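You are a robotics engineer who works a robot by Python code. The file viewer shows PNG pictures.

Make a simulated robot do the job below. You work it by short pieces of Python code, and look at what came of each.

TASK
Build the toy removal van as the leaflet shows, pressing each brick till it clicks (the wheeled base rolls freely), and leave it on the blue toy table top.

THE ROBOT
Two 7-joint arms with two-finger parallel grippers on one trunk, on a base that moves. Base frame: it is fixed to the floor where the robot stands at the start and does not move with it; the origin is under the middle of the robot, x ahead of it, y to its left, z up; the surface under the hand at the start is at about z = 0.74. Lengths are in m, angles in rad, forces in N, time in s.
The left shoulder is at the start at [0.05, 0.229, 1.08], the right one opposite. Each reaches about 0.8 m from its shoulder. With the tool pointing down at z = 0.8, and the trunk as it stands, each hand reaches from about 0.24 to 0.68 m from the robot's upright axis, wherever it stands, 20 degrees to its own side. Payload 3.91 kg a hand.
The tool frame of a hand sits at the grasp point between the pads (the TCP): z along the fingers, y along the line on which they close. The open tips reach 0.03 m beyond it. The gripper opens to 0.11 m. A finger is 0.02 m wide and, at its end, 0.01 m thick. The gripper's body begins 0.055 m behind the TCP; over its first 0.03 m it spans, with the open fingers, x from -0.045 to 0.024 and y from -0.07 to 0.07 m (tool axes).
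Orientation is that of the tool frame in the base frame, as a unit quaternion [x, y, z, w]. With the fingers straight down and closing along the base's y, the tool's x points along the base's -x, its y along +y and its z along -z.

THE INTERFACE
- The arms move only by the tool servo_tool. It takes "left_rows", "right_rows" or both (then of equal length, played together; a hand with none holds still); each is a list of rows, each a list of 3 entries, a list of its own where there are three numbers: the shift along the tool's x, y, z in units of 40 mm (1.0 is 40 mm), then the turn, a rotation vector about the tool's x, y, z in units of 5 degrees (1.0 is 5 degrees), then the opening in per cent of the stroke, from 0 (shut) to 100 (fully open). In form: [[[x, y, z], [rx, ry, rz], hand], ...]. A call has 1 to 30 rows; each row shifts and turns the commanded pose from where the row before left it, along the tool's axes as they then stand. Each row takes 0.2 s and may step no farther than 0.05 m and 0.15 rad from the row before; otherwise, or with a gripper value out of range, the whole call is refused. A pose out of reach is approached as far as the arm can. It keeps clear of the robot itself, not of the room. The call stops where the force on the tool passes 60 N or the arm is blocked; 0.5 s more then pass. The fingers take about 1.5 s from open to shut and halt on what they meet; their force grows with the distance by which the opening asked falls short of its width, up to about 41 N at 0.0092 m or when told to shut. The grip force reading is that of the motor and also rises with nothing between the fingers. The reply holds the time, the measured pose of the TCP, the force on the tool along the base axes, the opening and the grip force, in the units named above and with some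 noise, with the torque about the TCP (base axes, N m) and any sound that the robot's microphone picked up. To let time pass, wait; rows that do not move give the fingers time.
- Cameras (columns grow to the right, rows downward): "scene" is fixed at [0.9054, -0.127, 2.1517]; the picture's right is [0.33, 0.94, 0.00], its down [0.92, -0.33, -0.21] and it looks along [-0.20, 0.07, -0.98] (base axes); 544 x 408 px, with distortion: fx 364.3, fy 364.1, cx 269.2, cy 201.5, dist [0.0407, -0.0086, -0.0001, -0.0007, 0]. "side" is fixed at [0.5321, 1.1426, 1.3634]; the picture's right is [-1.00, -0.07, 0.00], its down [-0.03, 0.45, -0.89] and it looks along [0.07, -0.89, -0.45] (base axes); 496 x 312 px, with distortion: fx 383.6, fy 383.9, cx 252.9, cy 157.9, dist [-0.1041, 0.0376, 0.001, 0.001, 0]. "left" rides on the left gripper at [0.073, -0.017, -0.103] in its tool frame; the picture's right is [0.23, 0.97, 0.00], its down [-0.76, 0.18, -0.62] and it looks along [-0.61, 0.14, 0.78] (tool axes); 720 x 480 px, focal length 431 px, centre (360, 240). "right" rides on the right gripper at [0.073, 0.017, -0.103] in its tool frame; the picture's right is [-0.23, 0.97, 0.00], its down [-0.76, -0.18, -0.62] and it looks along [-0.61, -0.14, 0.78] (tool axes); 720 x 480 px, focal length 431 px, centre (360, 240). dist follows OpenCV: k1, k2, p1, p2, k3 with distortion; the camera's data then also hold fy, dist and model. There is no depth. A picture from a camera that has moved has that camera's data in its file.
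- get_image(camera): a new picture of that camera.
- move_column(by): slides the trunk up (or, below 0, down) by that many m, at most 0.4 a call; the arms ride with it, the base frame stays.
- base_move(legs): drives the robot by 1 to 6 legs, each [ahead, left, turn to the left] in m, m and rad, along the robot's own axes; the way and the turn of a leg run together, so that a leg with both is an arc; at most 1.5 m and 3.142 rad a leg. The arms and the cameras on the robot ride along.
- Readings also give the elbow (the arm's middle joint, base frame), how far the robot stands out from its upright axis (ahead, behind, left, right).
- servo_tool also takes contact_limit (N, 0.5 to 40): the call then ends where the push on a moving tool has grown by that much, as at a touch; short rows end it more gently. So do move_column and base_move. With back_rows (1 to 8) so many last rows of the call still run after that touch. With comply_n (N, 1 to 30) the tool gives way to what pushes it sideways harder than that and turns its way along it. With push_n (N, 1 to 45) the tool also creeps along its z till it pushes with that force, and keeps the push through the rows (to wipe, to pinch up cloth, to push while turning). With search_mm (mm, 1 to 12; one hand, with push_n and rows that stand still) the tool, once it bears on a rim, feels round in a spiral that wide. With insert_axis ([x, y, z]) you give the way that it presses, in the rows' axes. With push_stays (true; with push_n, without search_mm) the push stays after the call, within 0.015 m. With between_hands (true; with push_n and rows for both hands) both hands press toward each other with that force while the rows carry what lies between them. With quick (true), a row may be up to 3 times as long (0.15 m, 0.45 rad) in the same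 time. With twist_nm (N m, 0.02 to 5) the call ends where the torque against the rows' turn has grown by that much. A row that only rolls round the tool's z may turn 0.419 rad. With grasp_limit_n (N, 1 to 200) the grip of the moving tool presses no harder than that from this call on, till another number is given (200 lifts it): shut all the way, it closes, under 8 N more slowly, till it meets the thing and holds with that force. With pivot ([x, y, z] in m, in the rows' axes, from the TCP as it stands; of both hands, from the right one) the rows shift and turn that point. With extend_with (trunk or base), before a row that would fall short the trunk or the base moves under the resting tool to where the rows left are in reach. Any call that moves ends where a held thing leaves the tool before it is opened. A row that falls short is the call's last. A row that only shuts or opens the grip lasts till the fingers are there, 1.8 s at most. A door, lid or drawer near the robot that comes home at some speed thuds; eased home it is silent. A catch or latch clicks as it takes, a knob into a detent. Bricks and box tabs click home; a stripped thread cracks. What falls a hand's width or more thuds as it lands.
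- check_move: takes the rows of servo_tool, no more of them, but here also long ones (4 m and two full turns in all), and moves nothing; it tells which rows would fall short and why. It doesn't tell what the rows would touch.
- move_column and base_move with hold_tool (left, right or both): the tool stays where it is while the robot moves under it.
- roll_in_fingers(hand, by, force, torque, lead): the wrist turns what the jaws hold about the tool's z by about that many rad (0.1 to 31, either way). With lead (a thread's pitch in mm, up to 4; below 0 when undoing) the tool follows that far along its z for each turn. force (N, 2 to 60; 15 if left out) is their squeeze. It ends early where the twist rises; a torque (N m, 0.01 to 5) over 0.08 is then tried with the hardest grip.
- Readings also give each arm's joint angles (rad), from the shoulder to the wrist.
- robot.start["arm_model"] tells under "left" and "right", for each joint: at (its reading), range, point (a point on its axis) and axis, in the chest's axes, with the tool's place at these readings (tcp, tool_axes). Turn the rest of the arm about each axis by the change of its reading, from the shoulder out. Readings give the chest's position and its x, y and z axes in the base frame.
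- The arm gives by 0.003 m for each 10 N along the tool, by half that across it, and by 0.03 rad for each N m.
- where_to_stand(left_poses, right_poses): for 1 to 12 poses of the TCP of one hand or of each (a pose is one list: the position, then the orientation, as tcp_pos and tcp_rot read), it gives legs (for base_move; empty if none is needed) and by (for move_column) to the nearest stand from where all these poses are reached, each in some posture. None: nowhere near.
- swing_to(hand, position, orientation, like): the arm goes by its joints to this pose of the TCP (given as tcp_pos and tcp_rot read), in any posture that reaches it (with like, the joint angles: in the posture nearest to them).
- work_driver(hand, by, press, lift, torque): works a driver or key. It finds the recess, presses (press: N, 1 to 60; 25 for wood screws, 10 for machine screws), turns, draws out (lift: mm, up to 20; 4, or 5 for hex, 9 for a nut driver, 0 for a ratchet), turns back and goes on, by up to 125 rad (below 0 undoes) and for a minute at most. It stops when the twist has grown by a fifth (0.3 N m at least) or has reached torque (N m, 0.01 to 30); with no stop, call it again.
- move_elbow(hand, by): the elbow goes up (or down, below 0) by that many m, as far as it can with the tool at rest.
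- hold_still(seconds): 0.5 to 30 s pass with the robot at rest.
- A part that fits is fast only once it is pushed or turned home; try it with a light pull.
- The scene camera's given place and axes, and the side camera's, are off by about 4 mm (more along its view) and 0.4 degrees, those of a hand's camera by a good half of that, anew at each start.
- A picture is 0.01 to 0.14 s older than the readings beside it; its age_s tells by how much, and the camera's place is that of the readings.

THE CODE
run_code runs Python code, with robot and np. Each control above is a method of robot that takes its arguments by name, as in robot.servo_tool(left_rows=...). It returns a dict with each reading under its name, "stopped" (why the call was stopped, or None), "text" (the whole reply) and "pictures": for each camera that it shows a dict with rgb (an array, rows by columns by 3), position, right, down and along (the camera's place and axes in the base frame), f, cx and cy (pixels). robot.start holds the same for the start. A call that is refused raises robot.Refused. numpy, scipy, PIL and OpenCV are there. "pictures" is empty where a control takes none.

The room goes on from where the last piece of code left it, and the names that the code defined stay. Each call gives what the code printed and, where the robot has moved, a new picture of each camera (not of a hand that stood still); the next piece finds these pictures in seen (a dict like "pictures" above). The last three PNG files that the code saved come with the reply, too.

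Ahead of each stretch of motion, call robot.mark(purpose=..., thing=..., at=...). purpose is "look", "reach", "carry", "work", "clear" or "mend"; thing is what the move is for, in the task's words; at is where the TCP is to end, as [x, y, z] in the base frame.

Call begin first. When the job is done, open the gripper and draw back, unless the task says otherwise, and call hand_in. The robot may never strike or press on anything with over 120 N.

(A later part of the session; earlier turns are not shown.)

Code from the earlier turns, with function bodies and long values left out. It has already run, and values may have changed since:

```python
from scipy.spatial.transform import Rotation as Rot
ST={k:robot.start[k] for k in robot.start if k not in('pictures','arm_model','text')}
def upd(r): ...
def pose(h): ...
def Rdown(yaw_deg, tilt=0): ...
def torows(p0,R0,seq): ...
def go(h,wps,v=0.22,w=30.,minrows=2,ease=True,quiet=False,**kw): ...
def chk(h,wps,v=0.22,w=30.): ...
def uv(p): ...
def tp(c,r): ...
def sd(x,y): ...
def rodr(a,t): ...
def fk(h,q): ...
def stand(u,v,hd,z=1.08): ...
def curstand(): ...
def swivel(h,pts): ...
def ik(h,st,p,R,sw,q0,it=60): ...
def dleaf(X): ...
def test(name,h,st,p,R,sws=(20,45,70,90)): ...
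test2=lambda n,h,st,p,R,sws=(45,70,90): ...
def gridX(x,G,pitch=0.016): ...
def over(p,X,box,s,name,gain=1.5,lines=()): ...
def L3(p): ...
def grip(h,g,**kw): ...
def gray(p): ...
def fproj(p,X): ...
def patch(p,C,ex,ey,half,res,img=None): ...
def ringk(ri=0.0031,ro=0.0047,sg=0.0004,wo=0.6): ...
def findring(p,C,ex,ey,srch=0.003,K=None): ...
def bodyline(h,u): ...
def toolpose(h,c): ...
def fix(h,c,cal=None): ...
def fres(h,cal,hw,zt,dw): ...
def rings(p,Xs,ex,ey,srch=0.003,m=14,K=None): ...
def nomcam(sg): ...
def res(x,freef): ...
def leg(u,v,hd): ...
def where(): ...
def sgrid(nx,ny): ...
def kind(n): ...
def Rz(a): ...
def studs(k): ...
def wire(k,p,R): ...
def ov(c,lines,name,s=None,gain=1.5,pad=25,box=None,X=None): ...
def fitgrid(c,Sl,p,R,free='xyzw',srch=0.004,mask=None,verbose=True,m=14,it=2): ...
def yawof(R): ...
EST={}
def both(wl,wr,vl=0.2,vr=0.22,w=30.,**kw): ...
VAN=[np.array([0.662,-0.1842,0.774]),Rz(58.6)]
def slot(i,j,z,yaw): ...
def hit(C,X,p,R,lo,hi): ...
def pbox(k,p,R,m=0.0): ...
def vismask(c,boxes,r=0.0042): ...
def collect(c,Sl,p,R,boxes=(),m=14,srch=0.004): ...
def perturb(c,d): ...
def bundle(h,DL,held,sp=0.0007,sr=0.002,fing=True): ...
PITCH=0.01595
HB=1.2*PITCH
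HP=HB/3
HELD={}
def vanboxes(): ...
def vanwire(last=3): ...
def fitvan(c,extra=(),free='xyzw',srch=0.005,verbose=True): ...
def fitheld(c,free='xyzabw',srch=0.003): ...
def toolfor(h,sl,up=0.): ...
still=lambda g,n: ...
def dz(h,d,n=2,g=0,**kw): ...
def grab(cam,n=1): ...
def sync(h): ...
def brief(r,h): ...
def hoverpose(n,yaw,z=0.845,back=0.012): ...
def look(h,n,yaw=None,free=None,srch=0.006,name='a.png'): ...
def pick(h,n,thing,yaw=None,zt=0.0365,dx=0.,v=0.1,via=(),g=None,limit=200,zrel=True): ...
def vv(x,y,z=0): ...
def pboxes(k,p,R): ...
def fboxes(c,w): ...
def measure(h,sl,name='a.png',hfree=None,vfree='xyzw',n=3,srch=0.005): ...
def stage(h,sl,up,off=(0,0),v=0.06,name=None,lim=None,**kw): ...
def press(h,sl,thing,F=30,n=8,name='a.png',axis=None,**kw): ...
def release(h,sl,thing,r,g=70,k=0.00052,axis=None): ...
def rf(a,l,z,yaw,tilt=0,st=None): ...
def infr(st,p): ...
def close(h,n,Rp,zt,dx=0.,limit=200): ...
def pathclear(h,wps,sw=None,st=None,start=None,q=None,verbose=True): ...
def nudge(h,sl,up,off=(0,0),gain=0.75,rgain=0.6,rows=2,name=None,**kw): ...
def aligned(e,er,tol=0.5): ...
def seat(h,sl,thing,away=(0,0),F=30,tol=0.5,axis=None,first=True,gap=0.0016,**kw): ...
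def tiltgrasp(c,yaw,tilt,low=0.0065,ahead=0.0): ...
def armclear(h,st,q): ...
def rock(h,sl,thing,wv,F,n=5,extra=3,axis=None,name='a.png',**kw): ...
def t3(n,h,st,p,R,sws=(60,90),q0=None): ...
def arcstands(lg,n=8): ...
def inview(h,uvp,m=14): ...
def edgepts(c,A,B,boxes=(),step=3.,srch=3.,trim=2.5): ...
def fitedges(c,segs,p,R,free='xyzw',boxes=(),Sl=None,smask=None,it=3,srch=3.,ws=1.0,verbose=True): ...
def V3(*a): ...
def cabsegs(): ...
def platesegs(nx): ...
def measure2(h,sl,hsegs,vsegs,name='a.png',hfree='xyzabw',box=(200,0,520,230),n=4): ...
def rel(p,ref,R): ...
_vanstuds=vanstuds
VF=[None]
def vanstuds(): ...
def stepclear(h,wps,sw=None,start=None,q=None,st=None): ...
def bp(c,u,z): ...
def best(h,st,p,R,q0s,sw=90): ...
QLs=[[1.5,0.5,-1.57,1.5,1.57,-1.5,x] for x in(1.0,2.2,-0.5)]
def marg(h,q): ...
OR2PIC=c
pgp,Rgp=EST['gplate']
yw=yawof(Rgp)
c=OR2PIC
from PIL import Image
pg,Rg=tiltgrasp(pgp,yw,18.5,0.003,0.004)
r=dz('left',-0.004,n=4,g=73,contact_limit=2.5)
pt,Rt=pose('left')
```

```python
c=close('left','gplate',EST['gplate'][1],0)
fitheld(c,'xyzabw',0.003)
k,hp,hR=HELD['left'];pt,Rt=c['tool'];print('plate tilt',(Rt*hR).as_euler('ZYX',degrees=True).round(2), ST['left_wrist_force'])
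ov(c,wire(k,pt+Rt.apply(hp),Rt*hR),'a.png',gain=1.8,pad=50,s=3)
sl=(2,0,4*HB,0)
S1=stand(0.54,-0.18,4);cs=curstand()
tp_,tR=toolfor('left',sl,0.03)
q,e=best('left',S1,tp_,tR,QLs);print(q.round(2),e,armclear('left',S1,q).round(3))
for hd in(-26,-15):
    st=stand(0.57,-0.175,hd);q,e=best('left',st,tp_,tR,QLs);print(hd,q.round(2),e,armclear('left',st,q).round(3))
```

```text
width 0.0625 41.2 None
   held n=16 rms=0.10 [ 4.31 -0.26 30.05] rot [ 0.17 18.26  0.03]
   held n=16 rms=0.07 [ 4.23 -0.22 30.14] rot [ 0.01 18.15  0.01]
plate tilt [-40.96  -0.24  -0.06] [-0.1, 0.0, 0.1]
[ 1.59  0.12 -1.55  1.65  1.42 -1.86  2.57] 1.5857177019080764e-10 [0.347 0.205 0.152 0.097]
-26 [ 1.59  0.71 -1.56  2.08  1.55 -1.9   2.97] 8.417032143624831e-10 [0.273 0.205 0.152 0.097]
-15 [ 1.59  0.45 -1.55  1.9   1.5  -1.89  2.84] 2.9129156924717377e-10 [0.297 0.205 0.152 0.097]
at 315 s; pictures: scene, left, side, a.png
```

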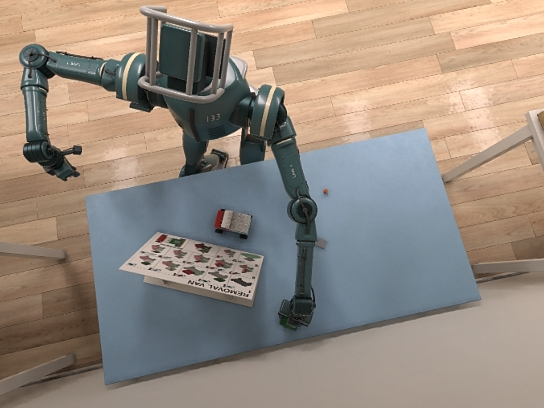

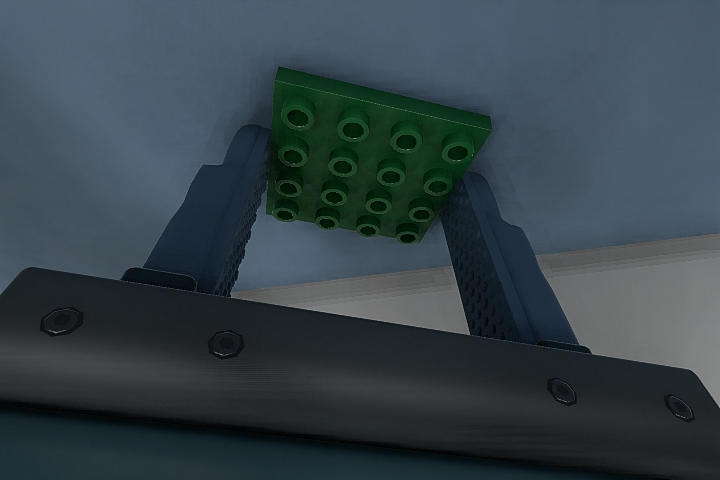

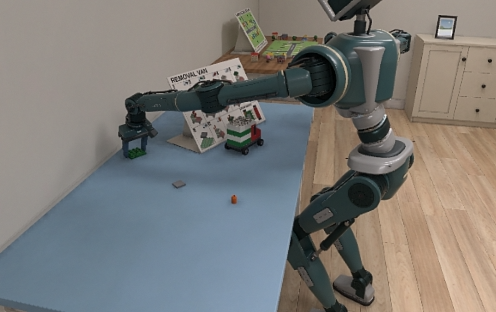

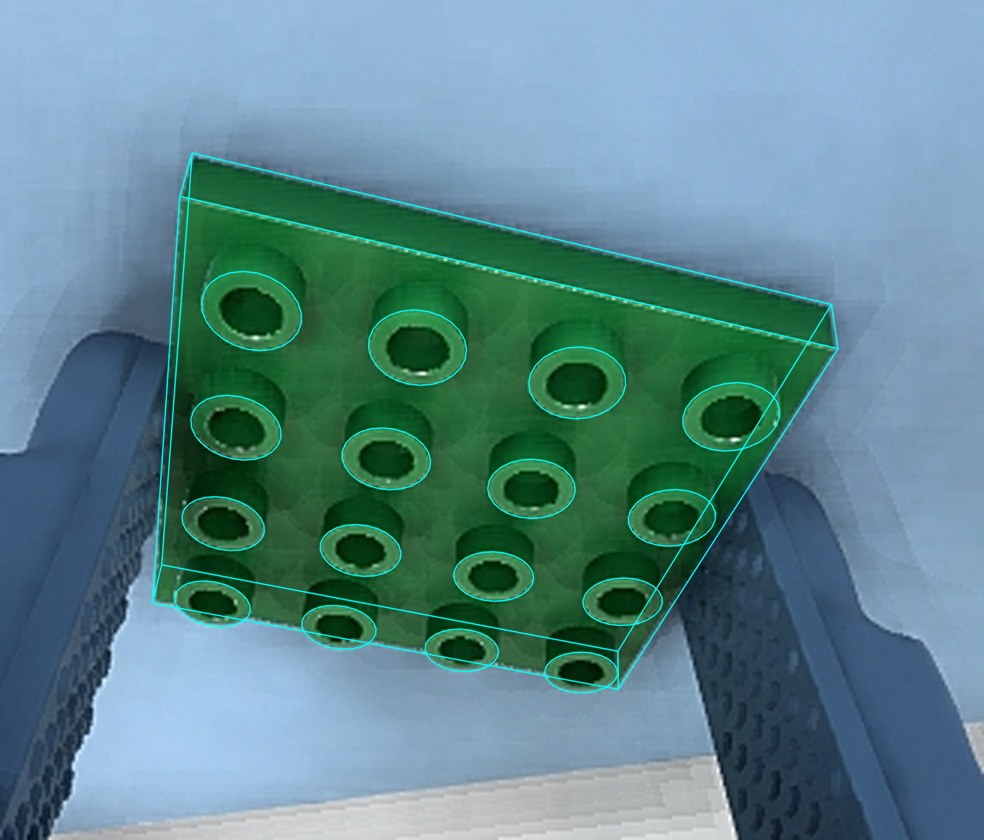

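```python
p,R=pose('left');TL_=18.2
wl=[(p+[-0.008,0.007,0.05],R,0),(np.array([0.99,-0.02,0.87]),Rdown(-30,TL_),0),(np.array([0.86,0.02,0.91]),Rdown(-2,TL_),0),(np.array([0.73,-0.04,0.93]),Rdown(28,TL_),0),(np.array([0.69,-0.10,0.93]),Rdown(42,TL_),0)]
stepclear('left',wl);print(chk('left',wl))
lg=leg(0.54,-0.18,3);print(lg);qr=np.array(ST['right_joint angles'])
for st in arcstands(lg,5):
    tr=st[1].apply(fk('right',qr)[0])+st[0]
    print(uv(st[0]).round(3),tr.round(3),armclear('right',st,qr).round(2))
```

```text
[ 1.056 -0.091  0.79 ]   139 [0.24  0.105 0.111 0.092] 0.000 [ 1.32  0.69 -1.39  0.58  1.53 -1.11 -0.26]
[ 1.048 -0.083  0.824]   140 [0.27  0.111 0.111 0.089] 0.000 [ 1.36  0.79 -1.4   0.76  1.5  -1.17 -0.16]
[ 1.025 -0.059  0.842]   144 [0.314 0.125 0.116 0.09 ] 0.000 [ 1.36  0.95 -1.38  1.02  1.45 -1.2   0.03]
[ 1.003 -0.034  0.86 ]   148 [0.352 0.146 0.123 0.097] 0.000 [ 1.35  1.08 -1.36  1.22  1.41 -1.24  0.17]
[ 0.977 -0.016  0.874]   153 [0.384 0.163 0.128 0.101] 0.000 [ 1.34  1.19 -1.33  1.4   1.38 -1.28  0.33]
[ 0.946 -0.007  0.883]   159 [0.406 0.173 0.129 0.101] 0.000 [ 1.31  1.27 -1.29  1.58  1.33 -1.33  0.54]
[0.916 0.003 0.893]   166 [0.423 0.187 0.136 0.1  ] 0.000 [ 1.28  1.35 -1.24  1.73  1.3  -1.39  0.74]
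[0.885 0.012 0.902]   173 [0.436 0.205 0.148 0.103] 0.000 [ 1.22  1.41 -1.17  1.87  1.29 -1.45  0.92]
[0.855 0.018 0.911]   179 [0.444 0.221 0.16  0.11 ] 0.000 [ 1.16  1.46 -1.09  2.    1.28 -1.51  1.1 ]
[0.826 0.005 0.915]  -174 [0.441 0.224 0.159 0.103] 0.000 [ 1.26  1.45 -1.18  2.1   1.27 -1.59  1.32]
[ 0.798 -0.009  0.92 ]  -168 [0.436 0.231 0.163 0.103] 0.000 [ 1.36  1.41 -1.26  2.19  1.28 -1.67  1.55]
[ 0.769 -0.022  0.924]  -161 [0.428 0.241 0.171 0.11 ] 0.000 [ 1.44  1.36 -1.33  2.26  1.31 -1.75  1.78]
[ 0.741 -0.035  0.928]  -154 [0.416 0.253 0.183 0.122] 0.000 [ 1.49  1.29 -1.36  2.32  1.36 -1.83  2.02]
[ 0.718 -0.058  0.93 ]  -148 [0.389 0.255 0.188 0.127] 0.000 [ 1.52  1.18 -1.38  2.34  1.41 -1.9   2.26]
[ 0.699 -0.086  0.93 ]  -141 [0.35  0.251 0.187 0.126] 0.000 [ 1.53  1.03 -1.4   2.31  1.46 -1.95  2.5 ]
[ 0.69 -0.1   0.93]  -138 [0.331 0.248 0.187 0.126] 0.000 [ 1.54  0.96 -1.41  2.29  1.49 -1.96  2.62]
every row is in reach
[0.00035212705202440647, -0.032571467070370605, 0.5128402796103474]
[ 0.572 -0.174] [ 0.308 -0.665  0.881] [0.49 0.38 0.34 0.3 ]
[ 0.564 -0.177] [ 0.375 -0.662  0.881] [0.46 0.32 0.28 0.25]
[ 0.556 -0.179] [ 0.441 -0.65   0.881] [0.44 0.25 0.22 0.19]
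[ 0.548 -0.18 ] [ 0.504 -0.63   0.881] [0.41 0.19 0.16 0.13]
[ 0.54 -0.18] [ 0.565 -0.602  0.881] [0.37 0.13 0.1  0.07]
at 315 s; pictures: scene, side
```

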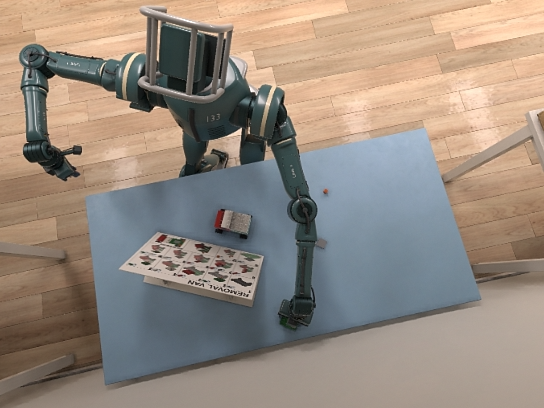

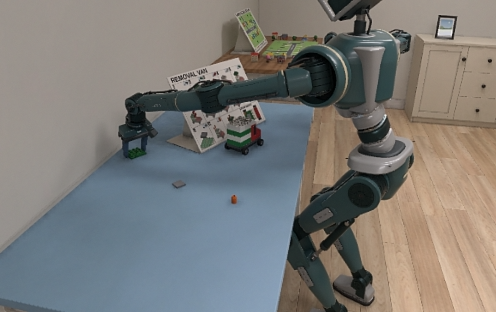

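```python
robot.mark(purpose='carry',thing='green roof plate',at=L3(toolfor('left',sl)[0]))
wl=[(p+[-0.008,0.007,0.05],R,0),(np.array([0.99,-0.025,0.87]),Rdown(-30,TL_),0),(np.array([0.87,0.01,0.91]),Rdown(-3,TL_),0),(np.array([0.76,-0.03,0.93]),Rdown(22,TL_),0)]
r=go('left',wl,v=0.14,w=30,quiet=True);brief(r,'left')
c=fix('left',grab('left',2));fitheld(c,'xyzabw',0.003)
if not r['stopped']:
    r=upd(robot.base_move(legs=[leg(0.54,-0.18,3)],hold_tool='left'));print(r['text']);where()
```

```text
t=318.3 left [ 0.7605 -0.0277  0.9292] F [-0.4, 0.0, 0.1] w 0.0625 elbow [0.6752, 0.2489, 1.0774] ['stops so far: 2']
   held n=16 rms=0.07 [ 4.24 -0.2  30.16] rot [ 0.03 18.12  0.04]
time: 323.1
left_tcp_pos: [0.7599, -0.0273, 0.9284]
left_tcp_rot: [-0.191, 0.968, 0.031, 0.158]
left_wrist_force: [-0.6, 0.5, 0.6]
left_torque: [0.01, -0.01, -0.02]
left_width: 0.0625
left_grip_force: 40.3
left_joint angles: [1.541, 0.621, -1.433, 1.817, 1.251, -1.716, 1.616]
left_elbow: [0.6011, 0.2268, 1.0719]
right_tcp_pos: [0.5673, -0.601, 0.8804]
right_tcp_rot: [0.36, 0.933, 0.002, 0.0]
right_wrist_force: [0.3, 0.4, 0.1]
right_torque: [0.0, -0.01, 0.0]
right_width: 0.0142
right_grip_force: 41.1
right_joint angles: [1.4, 1.59, -1.422, 2.002, -1.573, 1.545, -2.07]
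right_elbow: [0.278, -0.6859, 1.0776]
trunk travel left (down, up): [-0.297, 0.206]
robot x, y, heading: [0.2553, -0.139, -0.074]
stands out: [0.531, 0.295, 0.455, 0.598]
chest position: [0.255, -0.1388, 1.0767]
chest axes: [[0.997, -0.0778, 0.0], [0.0778, 0.997, 0.0001], [0.0, -0.0001, 1.0]]
stops so far: 2
stand [ 0.5408 -0.1794] hd 3.1 z 1.077
at 323 s; pictures: scene, right, left, side
```

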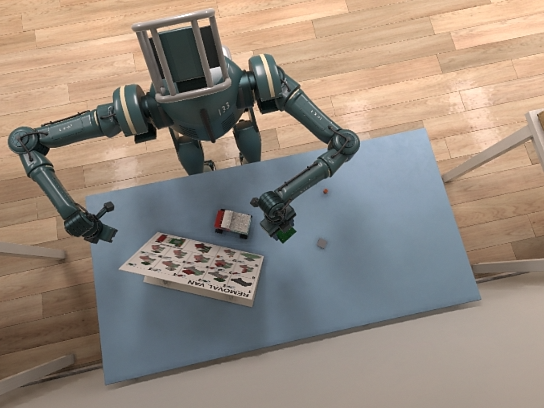

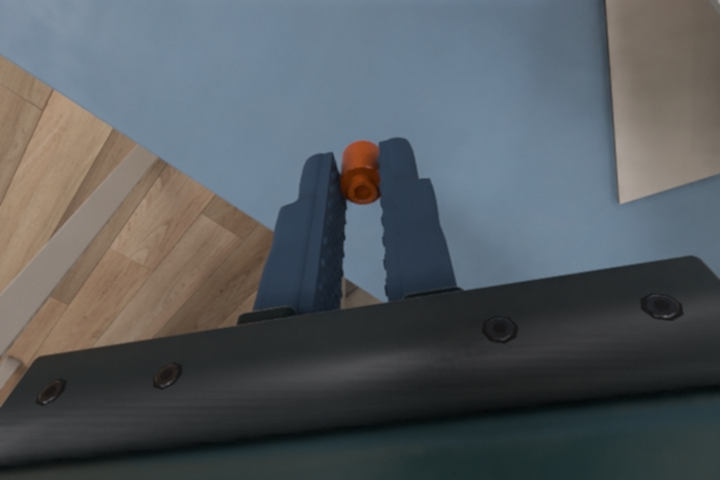

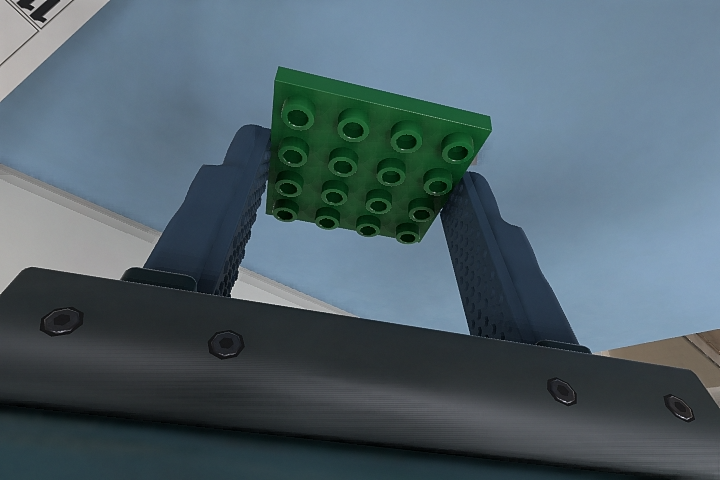

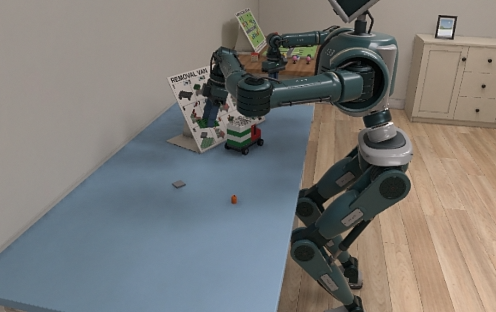

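```python
sync('left');tp_,tR=toolfor('left',sl,0.022);tp_=tp_+vv(0.0025,0)
wl=[(tp_+[0.016,0.032,0.016],Rdown(49,TL_),0),(tp_,tR,0)]
m,_,_=pathclear('left',wl);t=chk('left',wl);print(t)
if 'every row' in t:
    r=go('left',wl,v=0.12,w=28,quiet=True);brief(r,'left');print(r['left_joint angles'])
    e,er=measure('left',sl,'a.png',hfree='xyzabw',srch=0.006)
```

```text
leaflet clearance (upper,fore,wrist,hand) [0.333 0.201 0.148 0.093] ik err 0.0000 sw 95 
   qmin [ 1.51  0.14 -1.49  1.66  1.25 -1.92  1.71] qmax [ 1.54  0.59 -1.43  1.82  1.35 -1.75  2.57]
every row is in reach
 t=325.2 left [ 0.6805 -0.163   0.9038] F [-0.1, 0.3, 0.1] w 0.0625 elbow [0.6301, 0.0892, 1.1081] ['stops so far: 2']
[1.669, 0.145, -1.66, 1.656, 1.496, -1.754, 2.581]
   held n=16 rms=0.07 [ 4.24 -0.17 30.24] rot [ 0.05 18.23 -0.  ]
   fit n=7 rms=0.26 [ 0.6614 -0.1868  0.7739] ypr [57.86  0.    0.  ]
   OFFSET mm (rear,near,up) [ 2.5  -3.08 23.25] deg [-0.19  0.33  0.03]
at 325 s; pictures: scene, left, side, a.png
```

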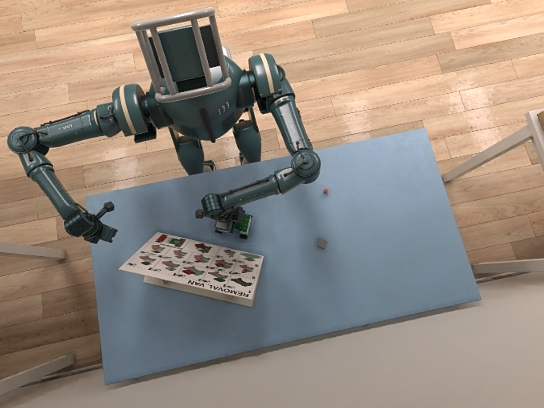

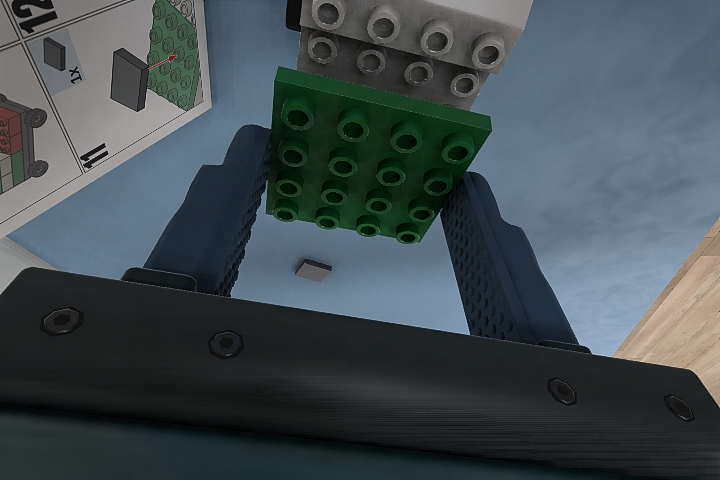

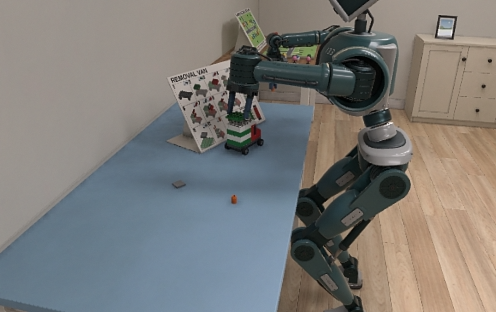

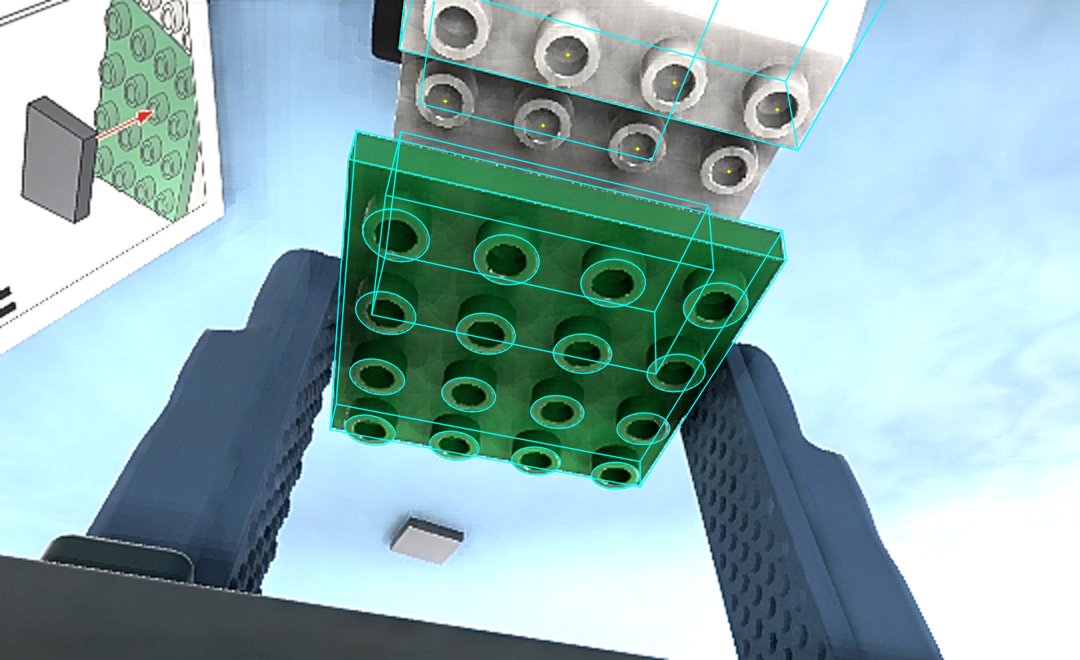

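```python
c=fix('left',grab('left',8))
k,hp,hR=HELD['left'];pt,Rt=c['tool'];hpw,hRw=fitheld(c,'xyzabw')
isl=lambda S_:(np.abs(S_[:,0]+0.5*PITCH)<0.002)&(S_[:,2]>4*HB)
VF[0]=lambda S_:~isl(S_)
fitvan(c,pboxes(k,hpw,hRw)+fboxes(c,ST['left_width']));VF[0]=None
sp,sR=slot(-1,0,3*HB+HP,0)
for fr in('xyzw','xyw'):
    pp,RR,rms,n=fitgrid(c,studs('slope'),sp,sR,fr,0.003);print(fr,(VAN[1].inv().apply(pp-sp)*1e3).round(2))
sp2,sR2=slot(*sl);print('held offset',(VAN[1].inv().apply(hpw-sp2)*1e3).round(2))
ov(c,wire('slope',sp,sR)+wire('24',*slot(1,0,3*HB,0)),'a.png',box=(280,0,540,130),s=6,gain=1.3)
```

```text
held n=16 rms=0.07 [ 4.25 -0.17 30.23] rot [ 0.05 18.23 -0.  ]
   fit n=4 rms=0.06 [ 0.6613 -0.1872  0.7743] ypr [57.93  0.    0.  ]
   fit n=3 rms=0.03 [ 0.653  -0.2003  0.8378] ypr [57.98  0.    0.  ]
xyzw [ 0.43  0.07 -0.31]
   fit n=3 rms=0.09 [ 0.6529 -0.2005  0.8381] ypr [57.97  0.    0.  ]
xyw [ 0.26 -0.    0.  ]
held offset [ 2.82 -3.06 22.89]
at 325 s; pictures: a.png
```

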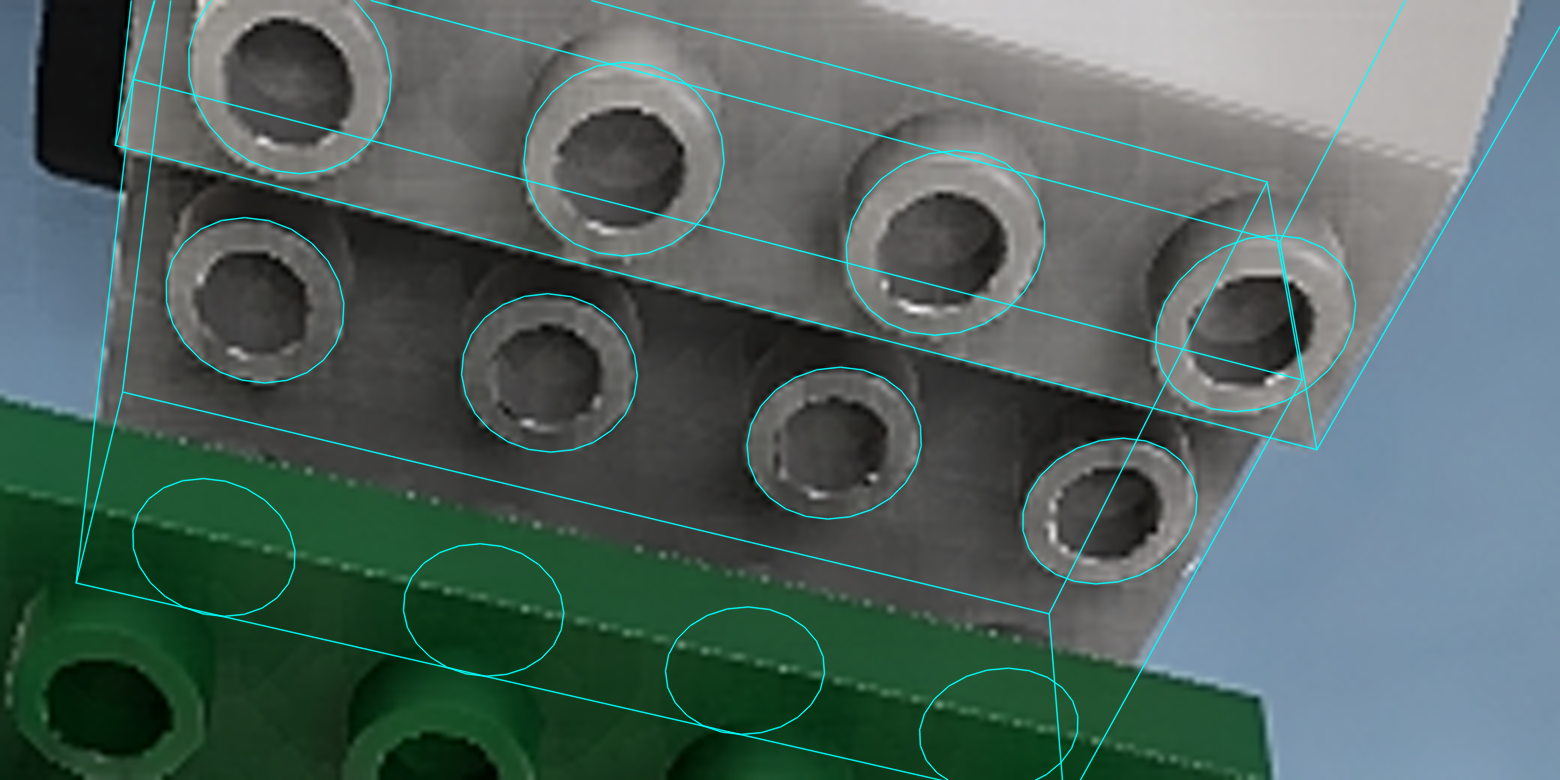

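```python
_vanstuds_old=globals().get('_vanstuds_old',_vanstuds)
def _vanstuds():
    S_=_vanstuds_old().copy();S_[isl(S_)]+=[0.00042,0.00005,-0.00024];return S_
ST['left_tcp_pos'],ST['left_tcp_rot']=pt,Rt.as_quat()
e,er,r=nudge('left',sl,0.0058,(0.0016,0),gain=0.95,rgain=1.0,rows=4,hfree='xyzabw')
if not r['stopped'] and abs(r['left_wrist_force'][2])<3:
    e,er,r=nudge('left',sl,0.0047,(0.0002,0),gain=0.85,rgain=1.0,name='a.png',hfree='xyzabw')
```

```text
t=326.3 left [ 0.6769 -0.1625  0.8862] F [-0.1, -0.7, 0.3] w 0.0625 elbow [0.6315, 0.0853, 1.0972] ['stops so far: 2']
   held n=16 rms=0.08 [ 4.25 -0.17 30.23] rot [ 0.04 18.23 -0.01]
   fit n=4 rms=0.03 [ 0.6611 -0.1872  0.774 ] ypr [57.98  0.    0.  ]
   OFFSET mm (rear,near,up) [1.72 1.09 5.3 ] deg [ 0.04 -0.09 -0.22]
 t=327.0 left [ 0.6757 -0.165   0.8863] F [0.1, 0.8, -0.5] w 0.0625 elbow [0.6349, 0.0819, 1.0978] ['stops so far: 2']
   held n=16 rms=0.08 [ 4.25 -0.18 30.22] rot [ 0.05 18.23 -0.  ]
   fit n=4 rms=0.03 [ 0.6614 -0.1865  0.7747] ypr [57.88  0.    0.  ]
   OFFSET mm (rear,near,up) [0.36 0.6  5.01] deg [ 0.02 -0.03  0.34]
at 327 s; pictures: scene, left, side, a.png
```

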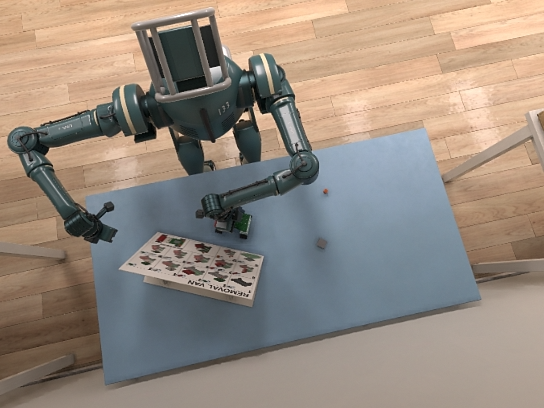

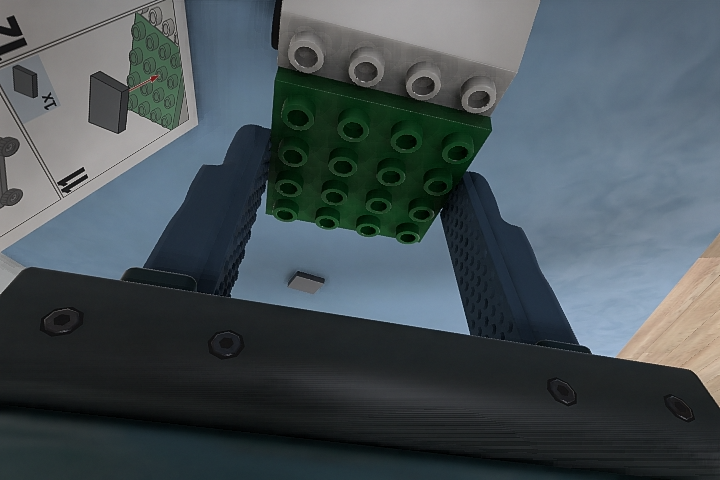

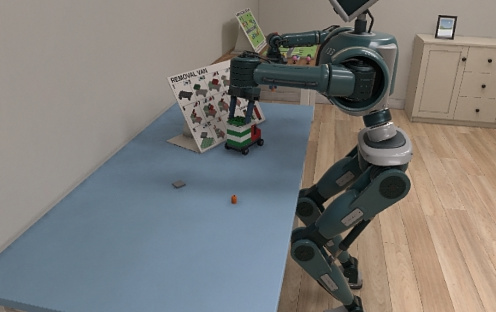

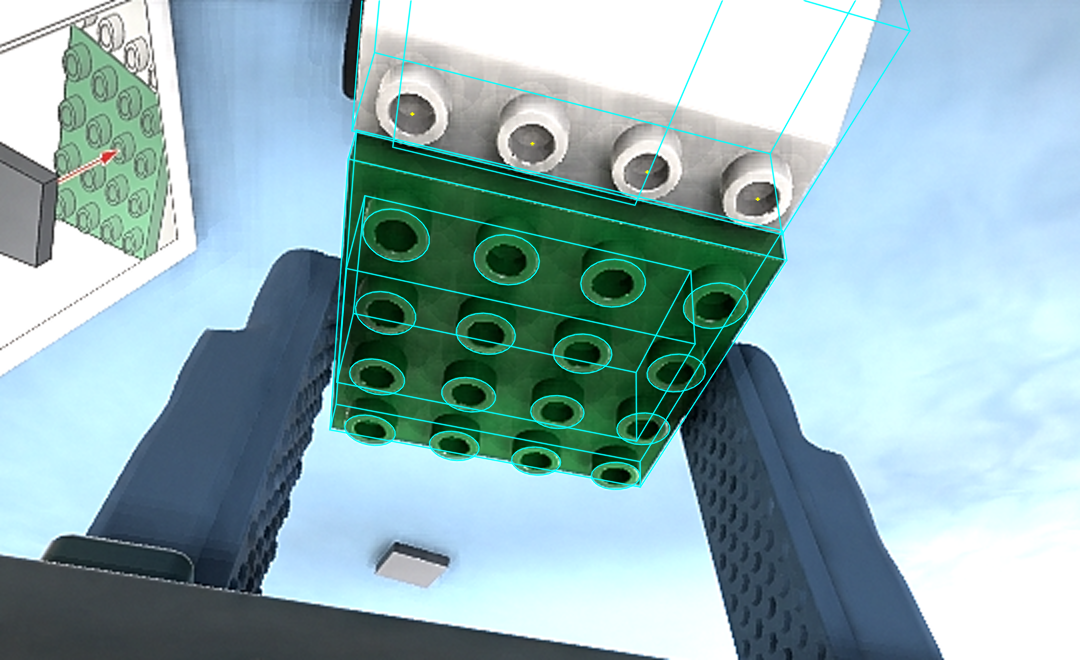

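```python
e,er,r=nudge('left',sl,0.0042,(0.00015,0),gain=0.85,rgain=0.7,name='a.png',hfree='xyzabw')
ax=pose('left')[1].inv().apply([0,0,-1])
if abs(e[1])+abs(er[2])*0.42<0.4 and -0.1<e[0]<0.45:
    e,er,r=press('left',sl,'green roof plate',36,n=10,axis=ax,hfree='xyzabw')
```

```text
t=327.6 left [ 0.676  -0.1645  0.8856] F [0.8, -0.2, 1.1] w 0.0625 elbow [0.6351, 0.0871, 1.0963] ['stops so far: 2']
   held n=16 rms=0.08 [ 4.24 -0.17 30.23] rot [ 0.05 18.23 -0.  ]
   fit n=4 rms=0.04 [ 0.6629 -0.1878  0.7741] ypr [57.98  0.    0.  ]
   OFFSET mm (rear,near,up) [ 0.58 -0.45  3.68] deg [-0.04 -0.09  0.24]
at 328 s; pictures: scene, side, a.png
```

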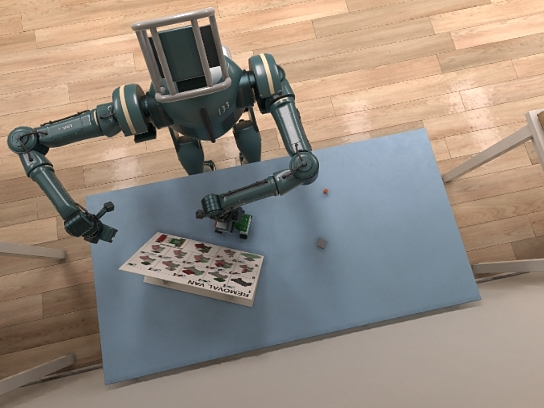

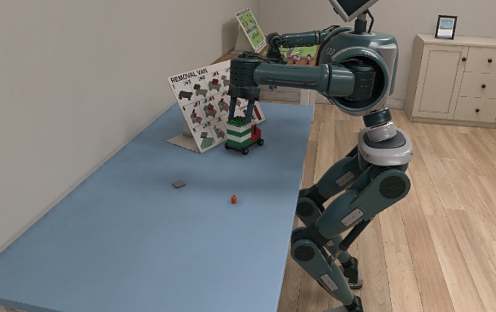

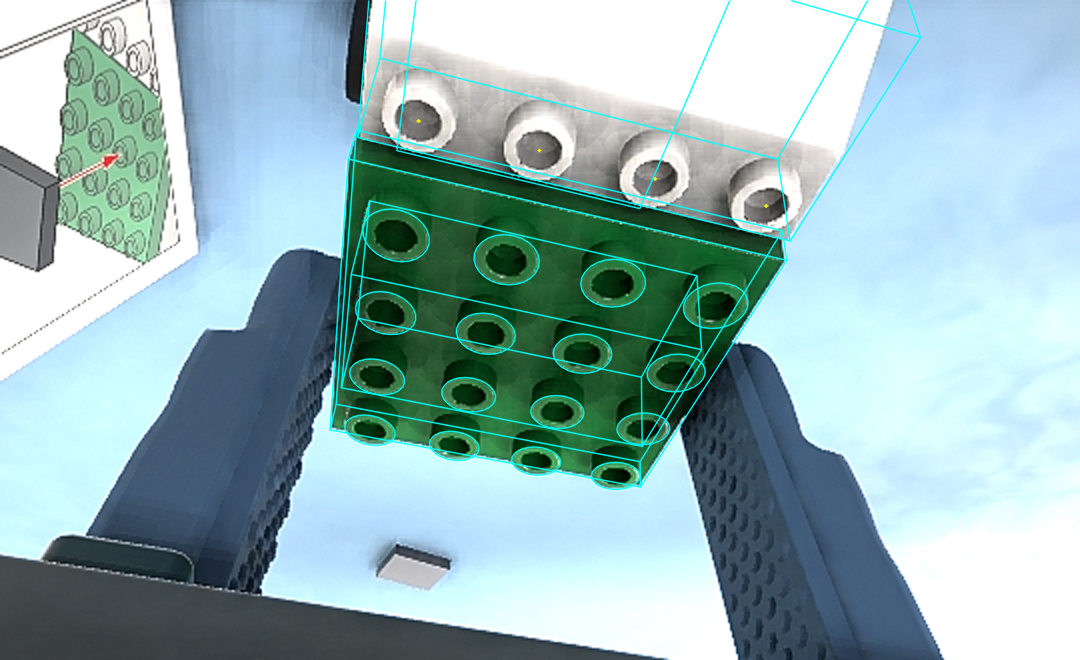

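```python
e,er,r=nudge('left',sl,0.0034,(0.00015,0),gain=1.0,rgain=0.8,name='a.png',hfree='xyzabw')
ax=pose('left')[1].inv().apply([0,0,-1])
if (abs(e[1])+abs(er[2])*0.42<0.4 and -0.1<e[0]<0.5) or e[2]<3.3:
    e,er,r=press('left',sl,'green roof plate',36,n=10,axis=ax,hfree='xyzabw')
```

```text
t=328.2 left [ 0.6757 -0.1645  0.8855] F [-0.6, -0.1, 0.5] w 0.0625 elbow [0.6351, 0.0871, 1.0963] ['stops so far: 2']
   held n=16 rms=0.08 [ 4.25 -0.17 30.22] rot [ 0.04 18.23 -0.01]
   fit n=4 rms=0.02 [ 0.6617 -0.188   0.7751] ypr [57.83  0.    0.  ]
   OFFSET mm (rear,near,up) [ 0.32 -0.    3.44] deg [ 0.06 -0.   -0.08]
 t=330.5 left [ 0.6743 -0.1663  0.8834] F [-2.8, 2.8, 37.2] w 0.0625 elbow [0.6318, 0.0816, 1.0929] ['stops so far: 2']
   torque [0.28, 0.08, 0.02]
   held n=16 rms=0.09 [ 4.25 -0.17 30.2 ] rot [ 0.04 18.24 -0.01]
   fit n=4 rms=0.03 [ 0.6618 -0.1891  0.7739] ypr [57.78  0.    0.  ]
   OFFSET mm (rear,near,up) [0.4  0.02 2.49] deg [-0.41 -0.68  0.03]
at 331 s; pictures: scene, side, a.png
```

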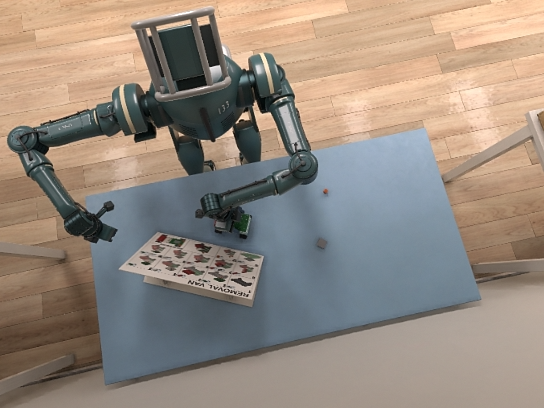

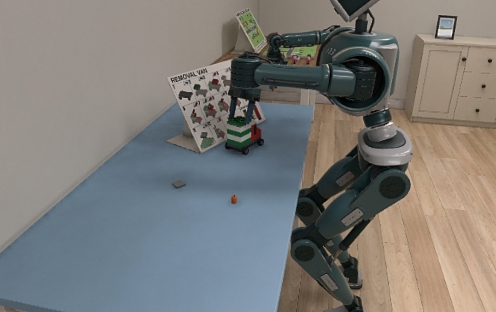

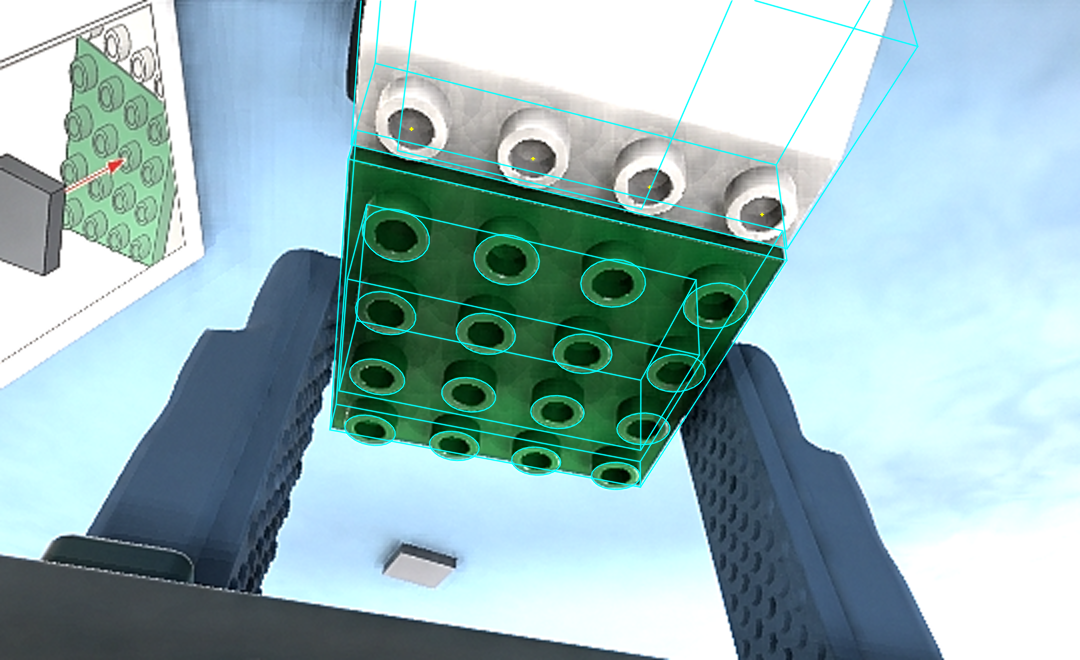

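```python
e,er,r=press('left',sl,'green roof plate',45,n=8,axis=ax,hfree='xyzabw')
```

```text
t=332.3 left [ 0.6741 -0.1673  0.8798] F [-4.0, 2.5, 47.4] w 0.0625 elbow [0.6327, 0.0824, 1.0947] ['stops so far: 2']
   torque [0.36, 0.1, 0.04]
   held n=16 rms=0.07 [ 4.08 -0.15 29.78] rot [-0.3  17.74  0.06]
   fit n=4 rms=0.03 [ 0.6608 -0.1902  0.7747] ypr [57.77  0.    0.  ]
   OFFSET mm (rear,near,up) [ 0.36 -0.02  0.31] deg [-0.24 -1.32  0.01]
at 332 s; pictures: scene, side, a.png
```

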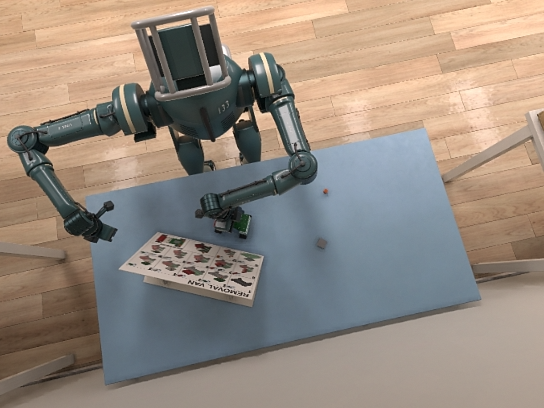

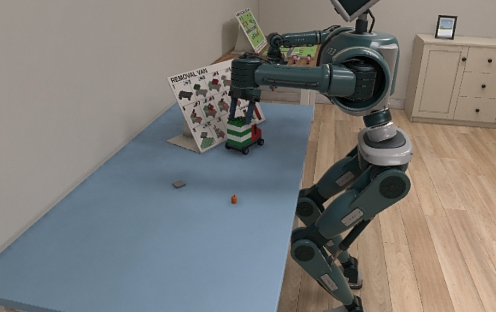

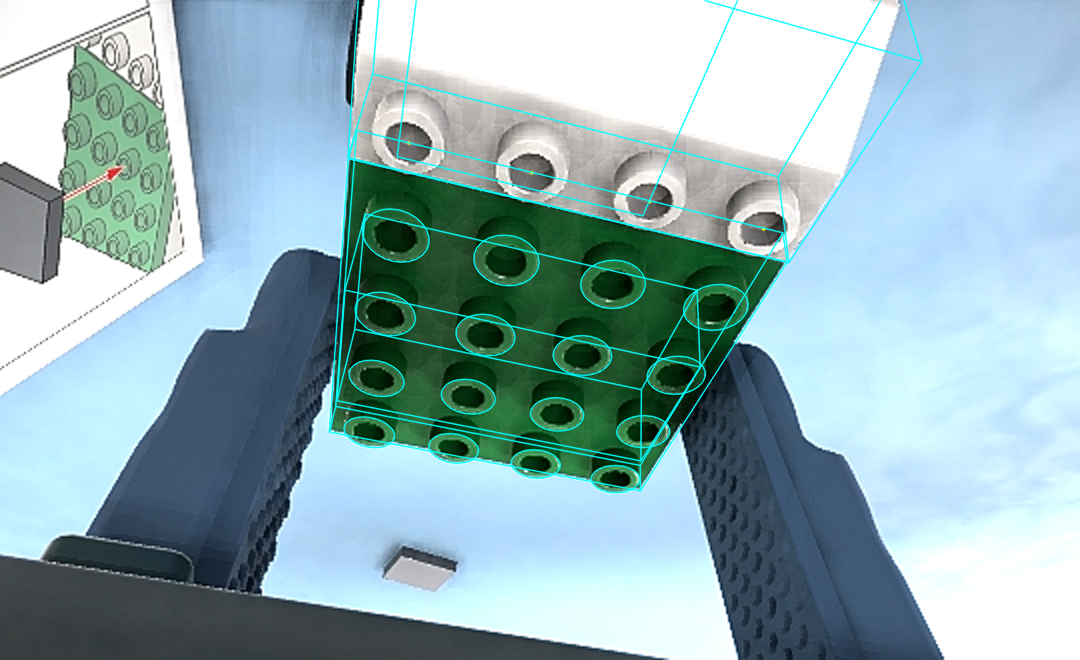

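```python
e,er,r=rock('left',sl,'green roof plate',[0.2,2.0,0],45,axis=ax,hfree='xyzabw')
```

```text
t=334.2 left [ 0.6748 -0.1657  0.8807] F [-3.8, 2.7, 44.4] w 0.0625 elbow [0.631, 0.0846, 1.0906] ['stops so far: 2']
   torque [0.43, 0.01, 0.03]
   held n=16 rms=0.06 [ 3.85 -0.18 29.31] rot [-0.13 16.06  0.07]
   fit n=4 rms=0.02 [ 0.6603 -0.1897  0.7739] ypr [57.79  0.    0.  ]
   OFFSET mm (rear,near,up) [ 0.3  -0.12  0.33] deg [-0.27 -1.25 -0.12]
at 334 s; pictures: scene, side, a.png
```

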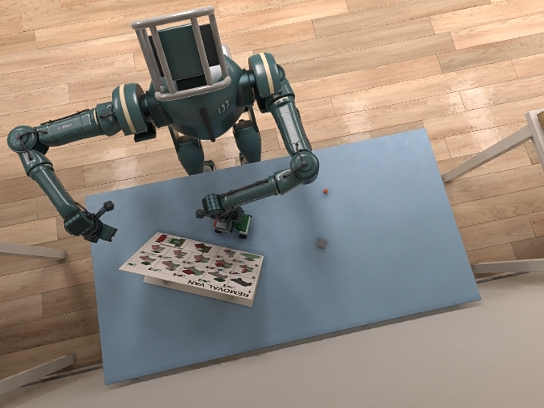

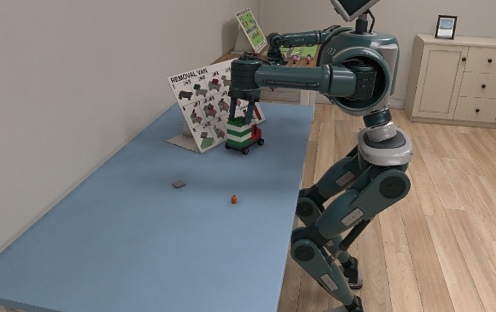

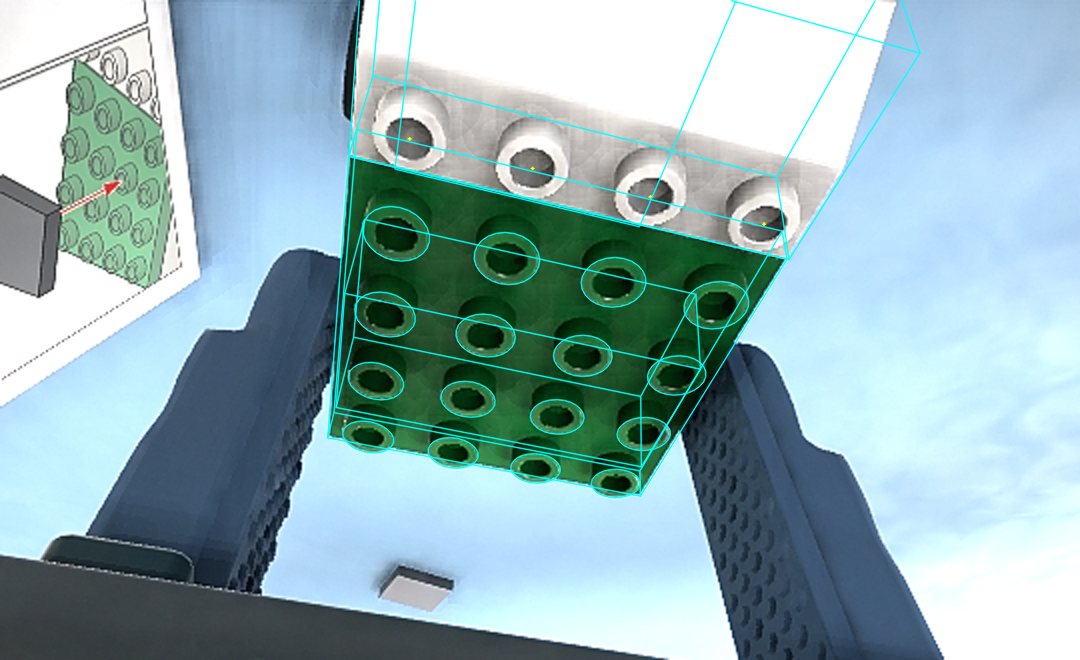

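```python
h='left';p,R=pose(h);k,hp,hR=HELD[h];foot=p+R.apply(hp);seq=[]
for i in range(1,5):
    R2=Rot.from_rotvec(VAN[1].apply([0,1.0,0])*i/4,degrees=True)*R;seq.append((foot-R2.apply(hp)-[0,0,0.0036*i/4],R2,0))
robot.mark(purpose='work',thing='green roof plate',at=L3(p))
r=upd(robot.servo_tool(left_rows=torows(p,R,seq)+still(0,2)));brief(r,h);print(r['left_torque'],r['stopped'])
e,er=measure(h,sl,'a.png',hfree='xyzabw')
```

```text
t=335.5 left [ 0.676  -0.1653  0.8803] F [-4.8, 3.8, 50.6] w 0.0623 elbow [0.6343, 0.0886, 1.0905] ['stops so far: 2']
[0.41, 0.13, 0.01] None
   held n=16 rms=0.06 [ 3.67 -0.16 29.  ] rot [-0.12 14.74  0.04]
   fit n=4 rms=0.03 [ 0.6601 -0.1887  0.7746] ypr [57.8  0.   0. ]
   OFFSET mm (rear,near,up) [ 0.3  -0.08  0.22] deg [-0.16 -1.14 -0.07]
at 336 s; pictures: scene, side, a.png
```

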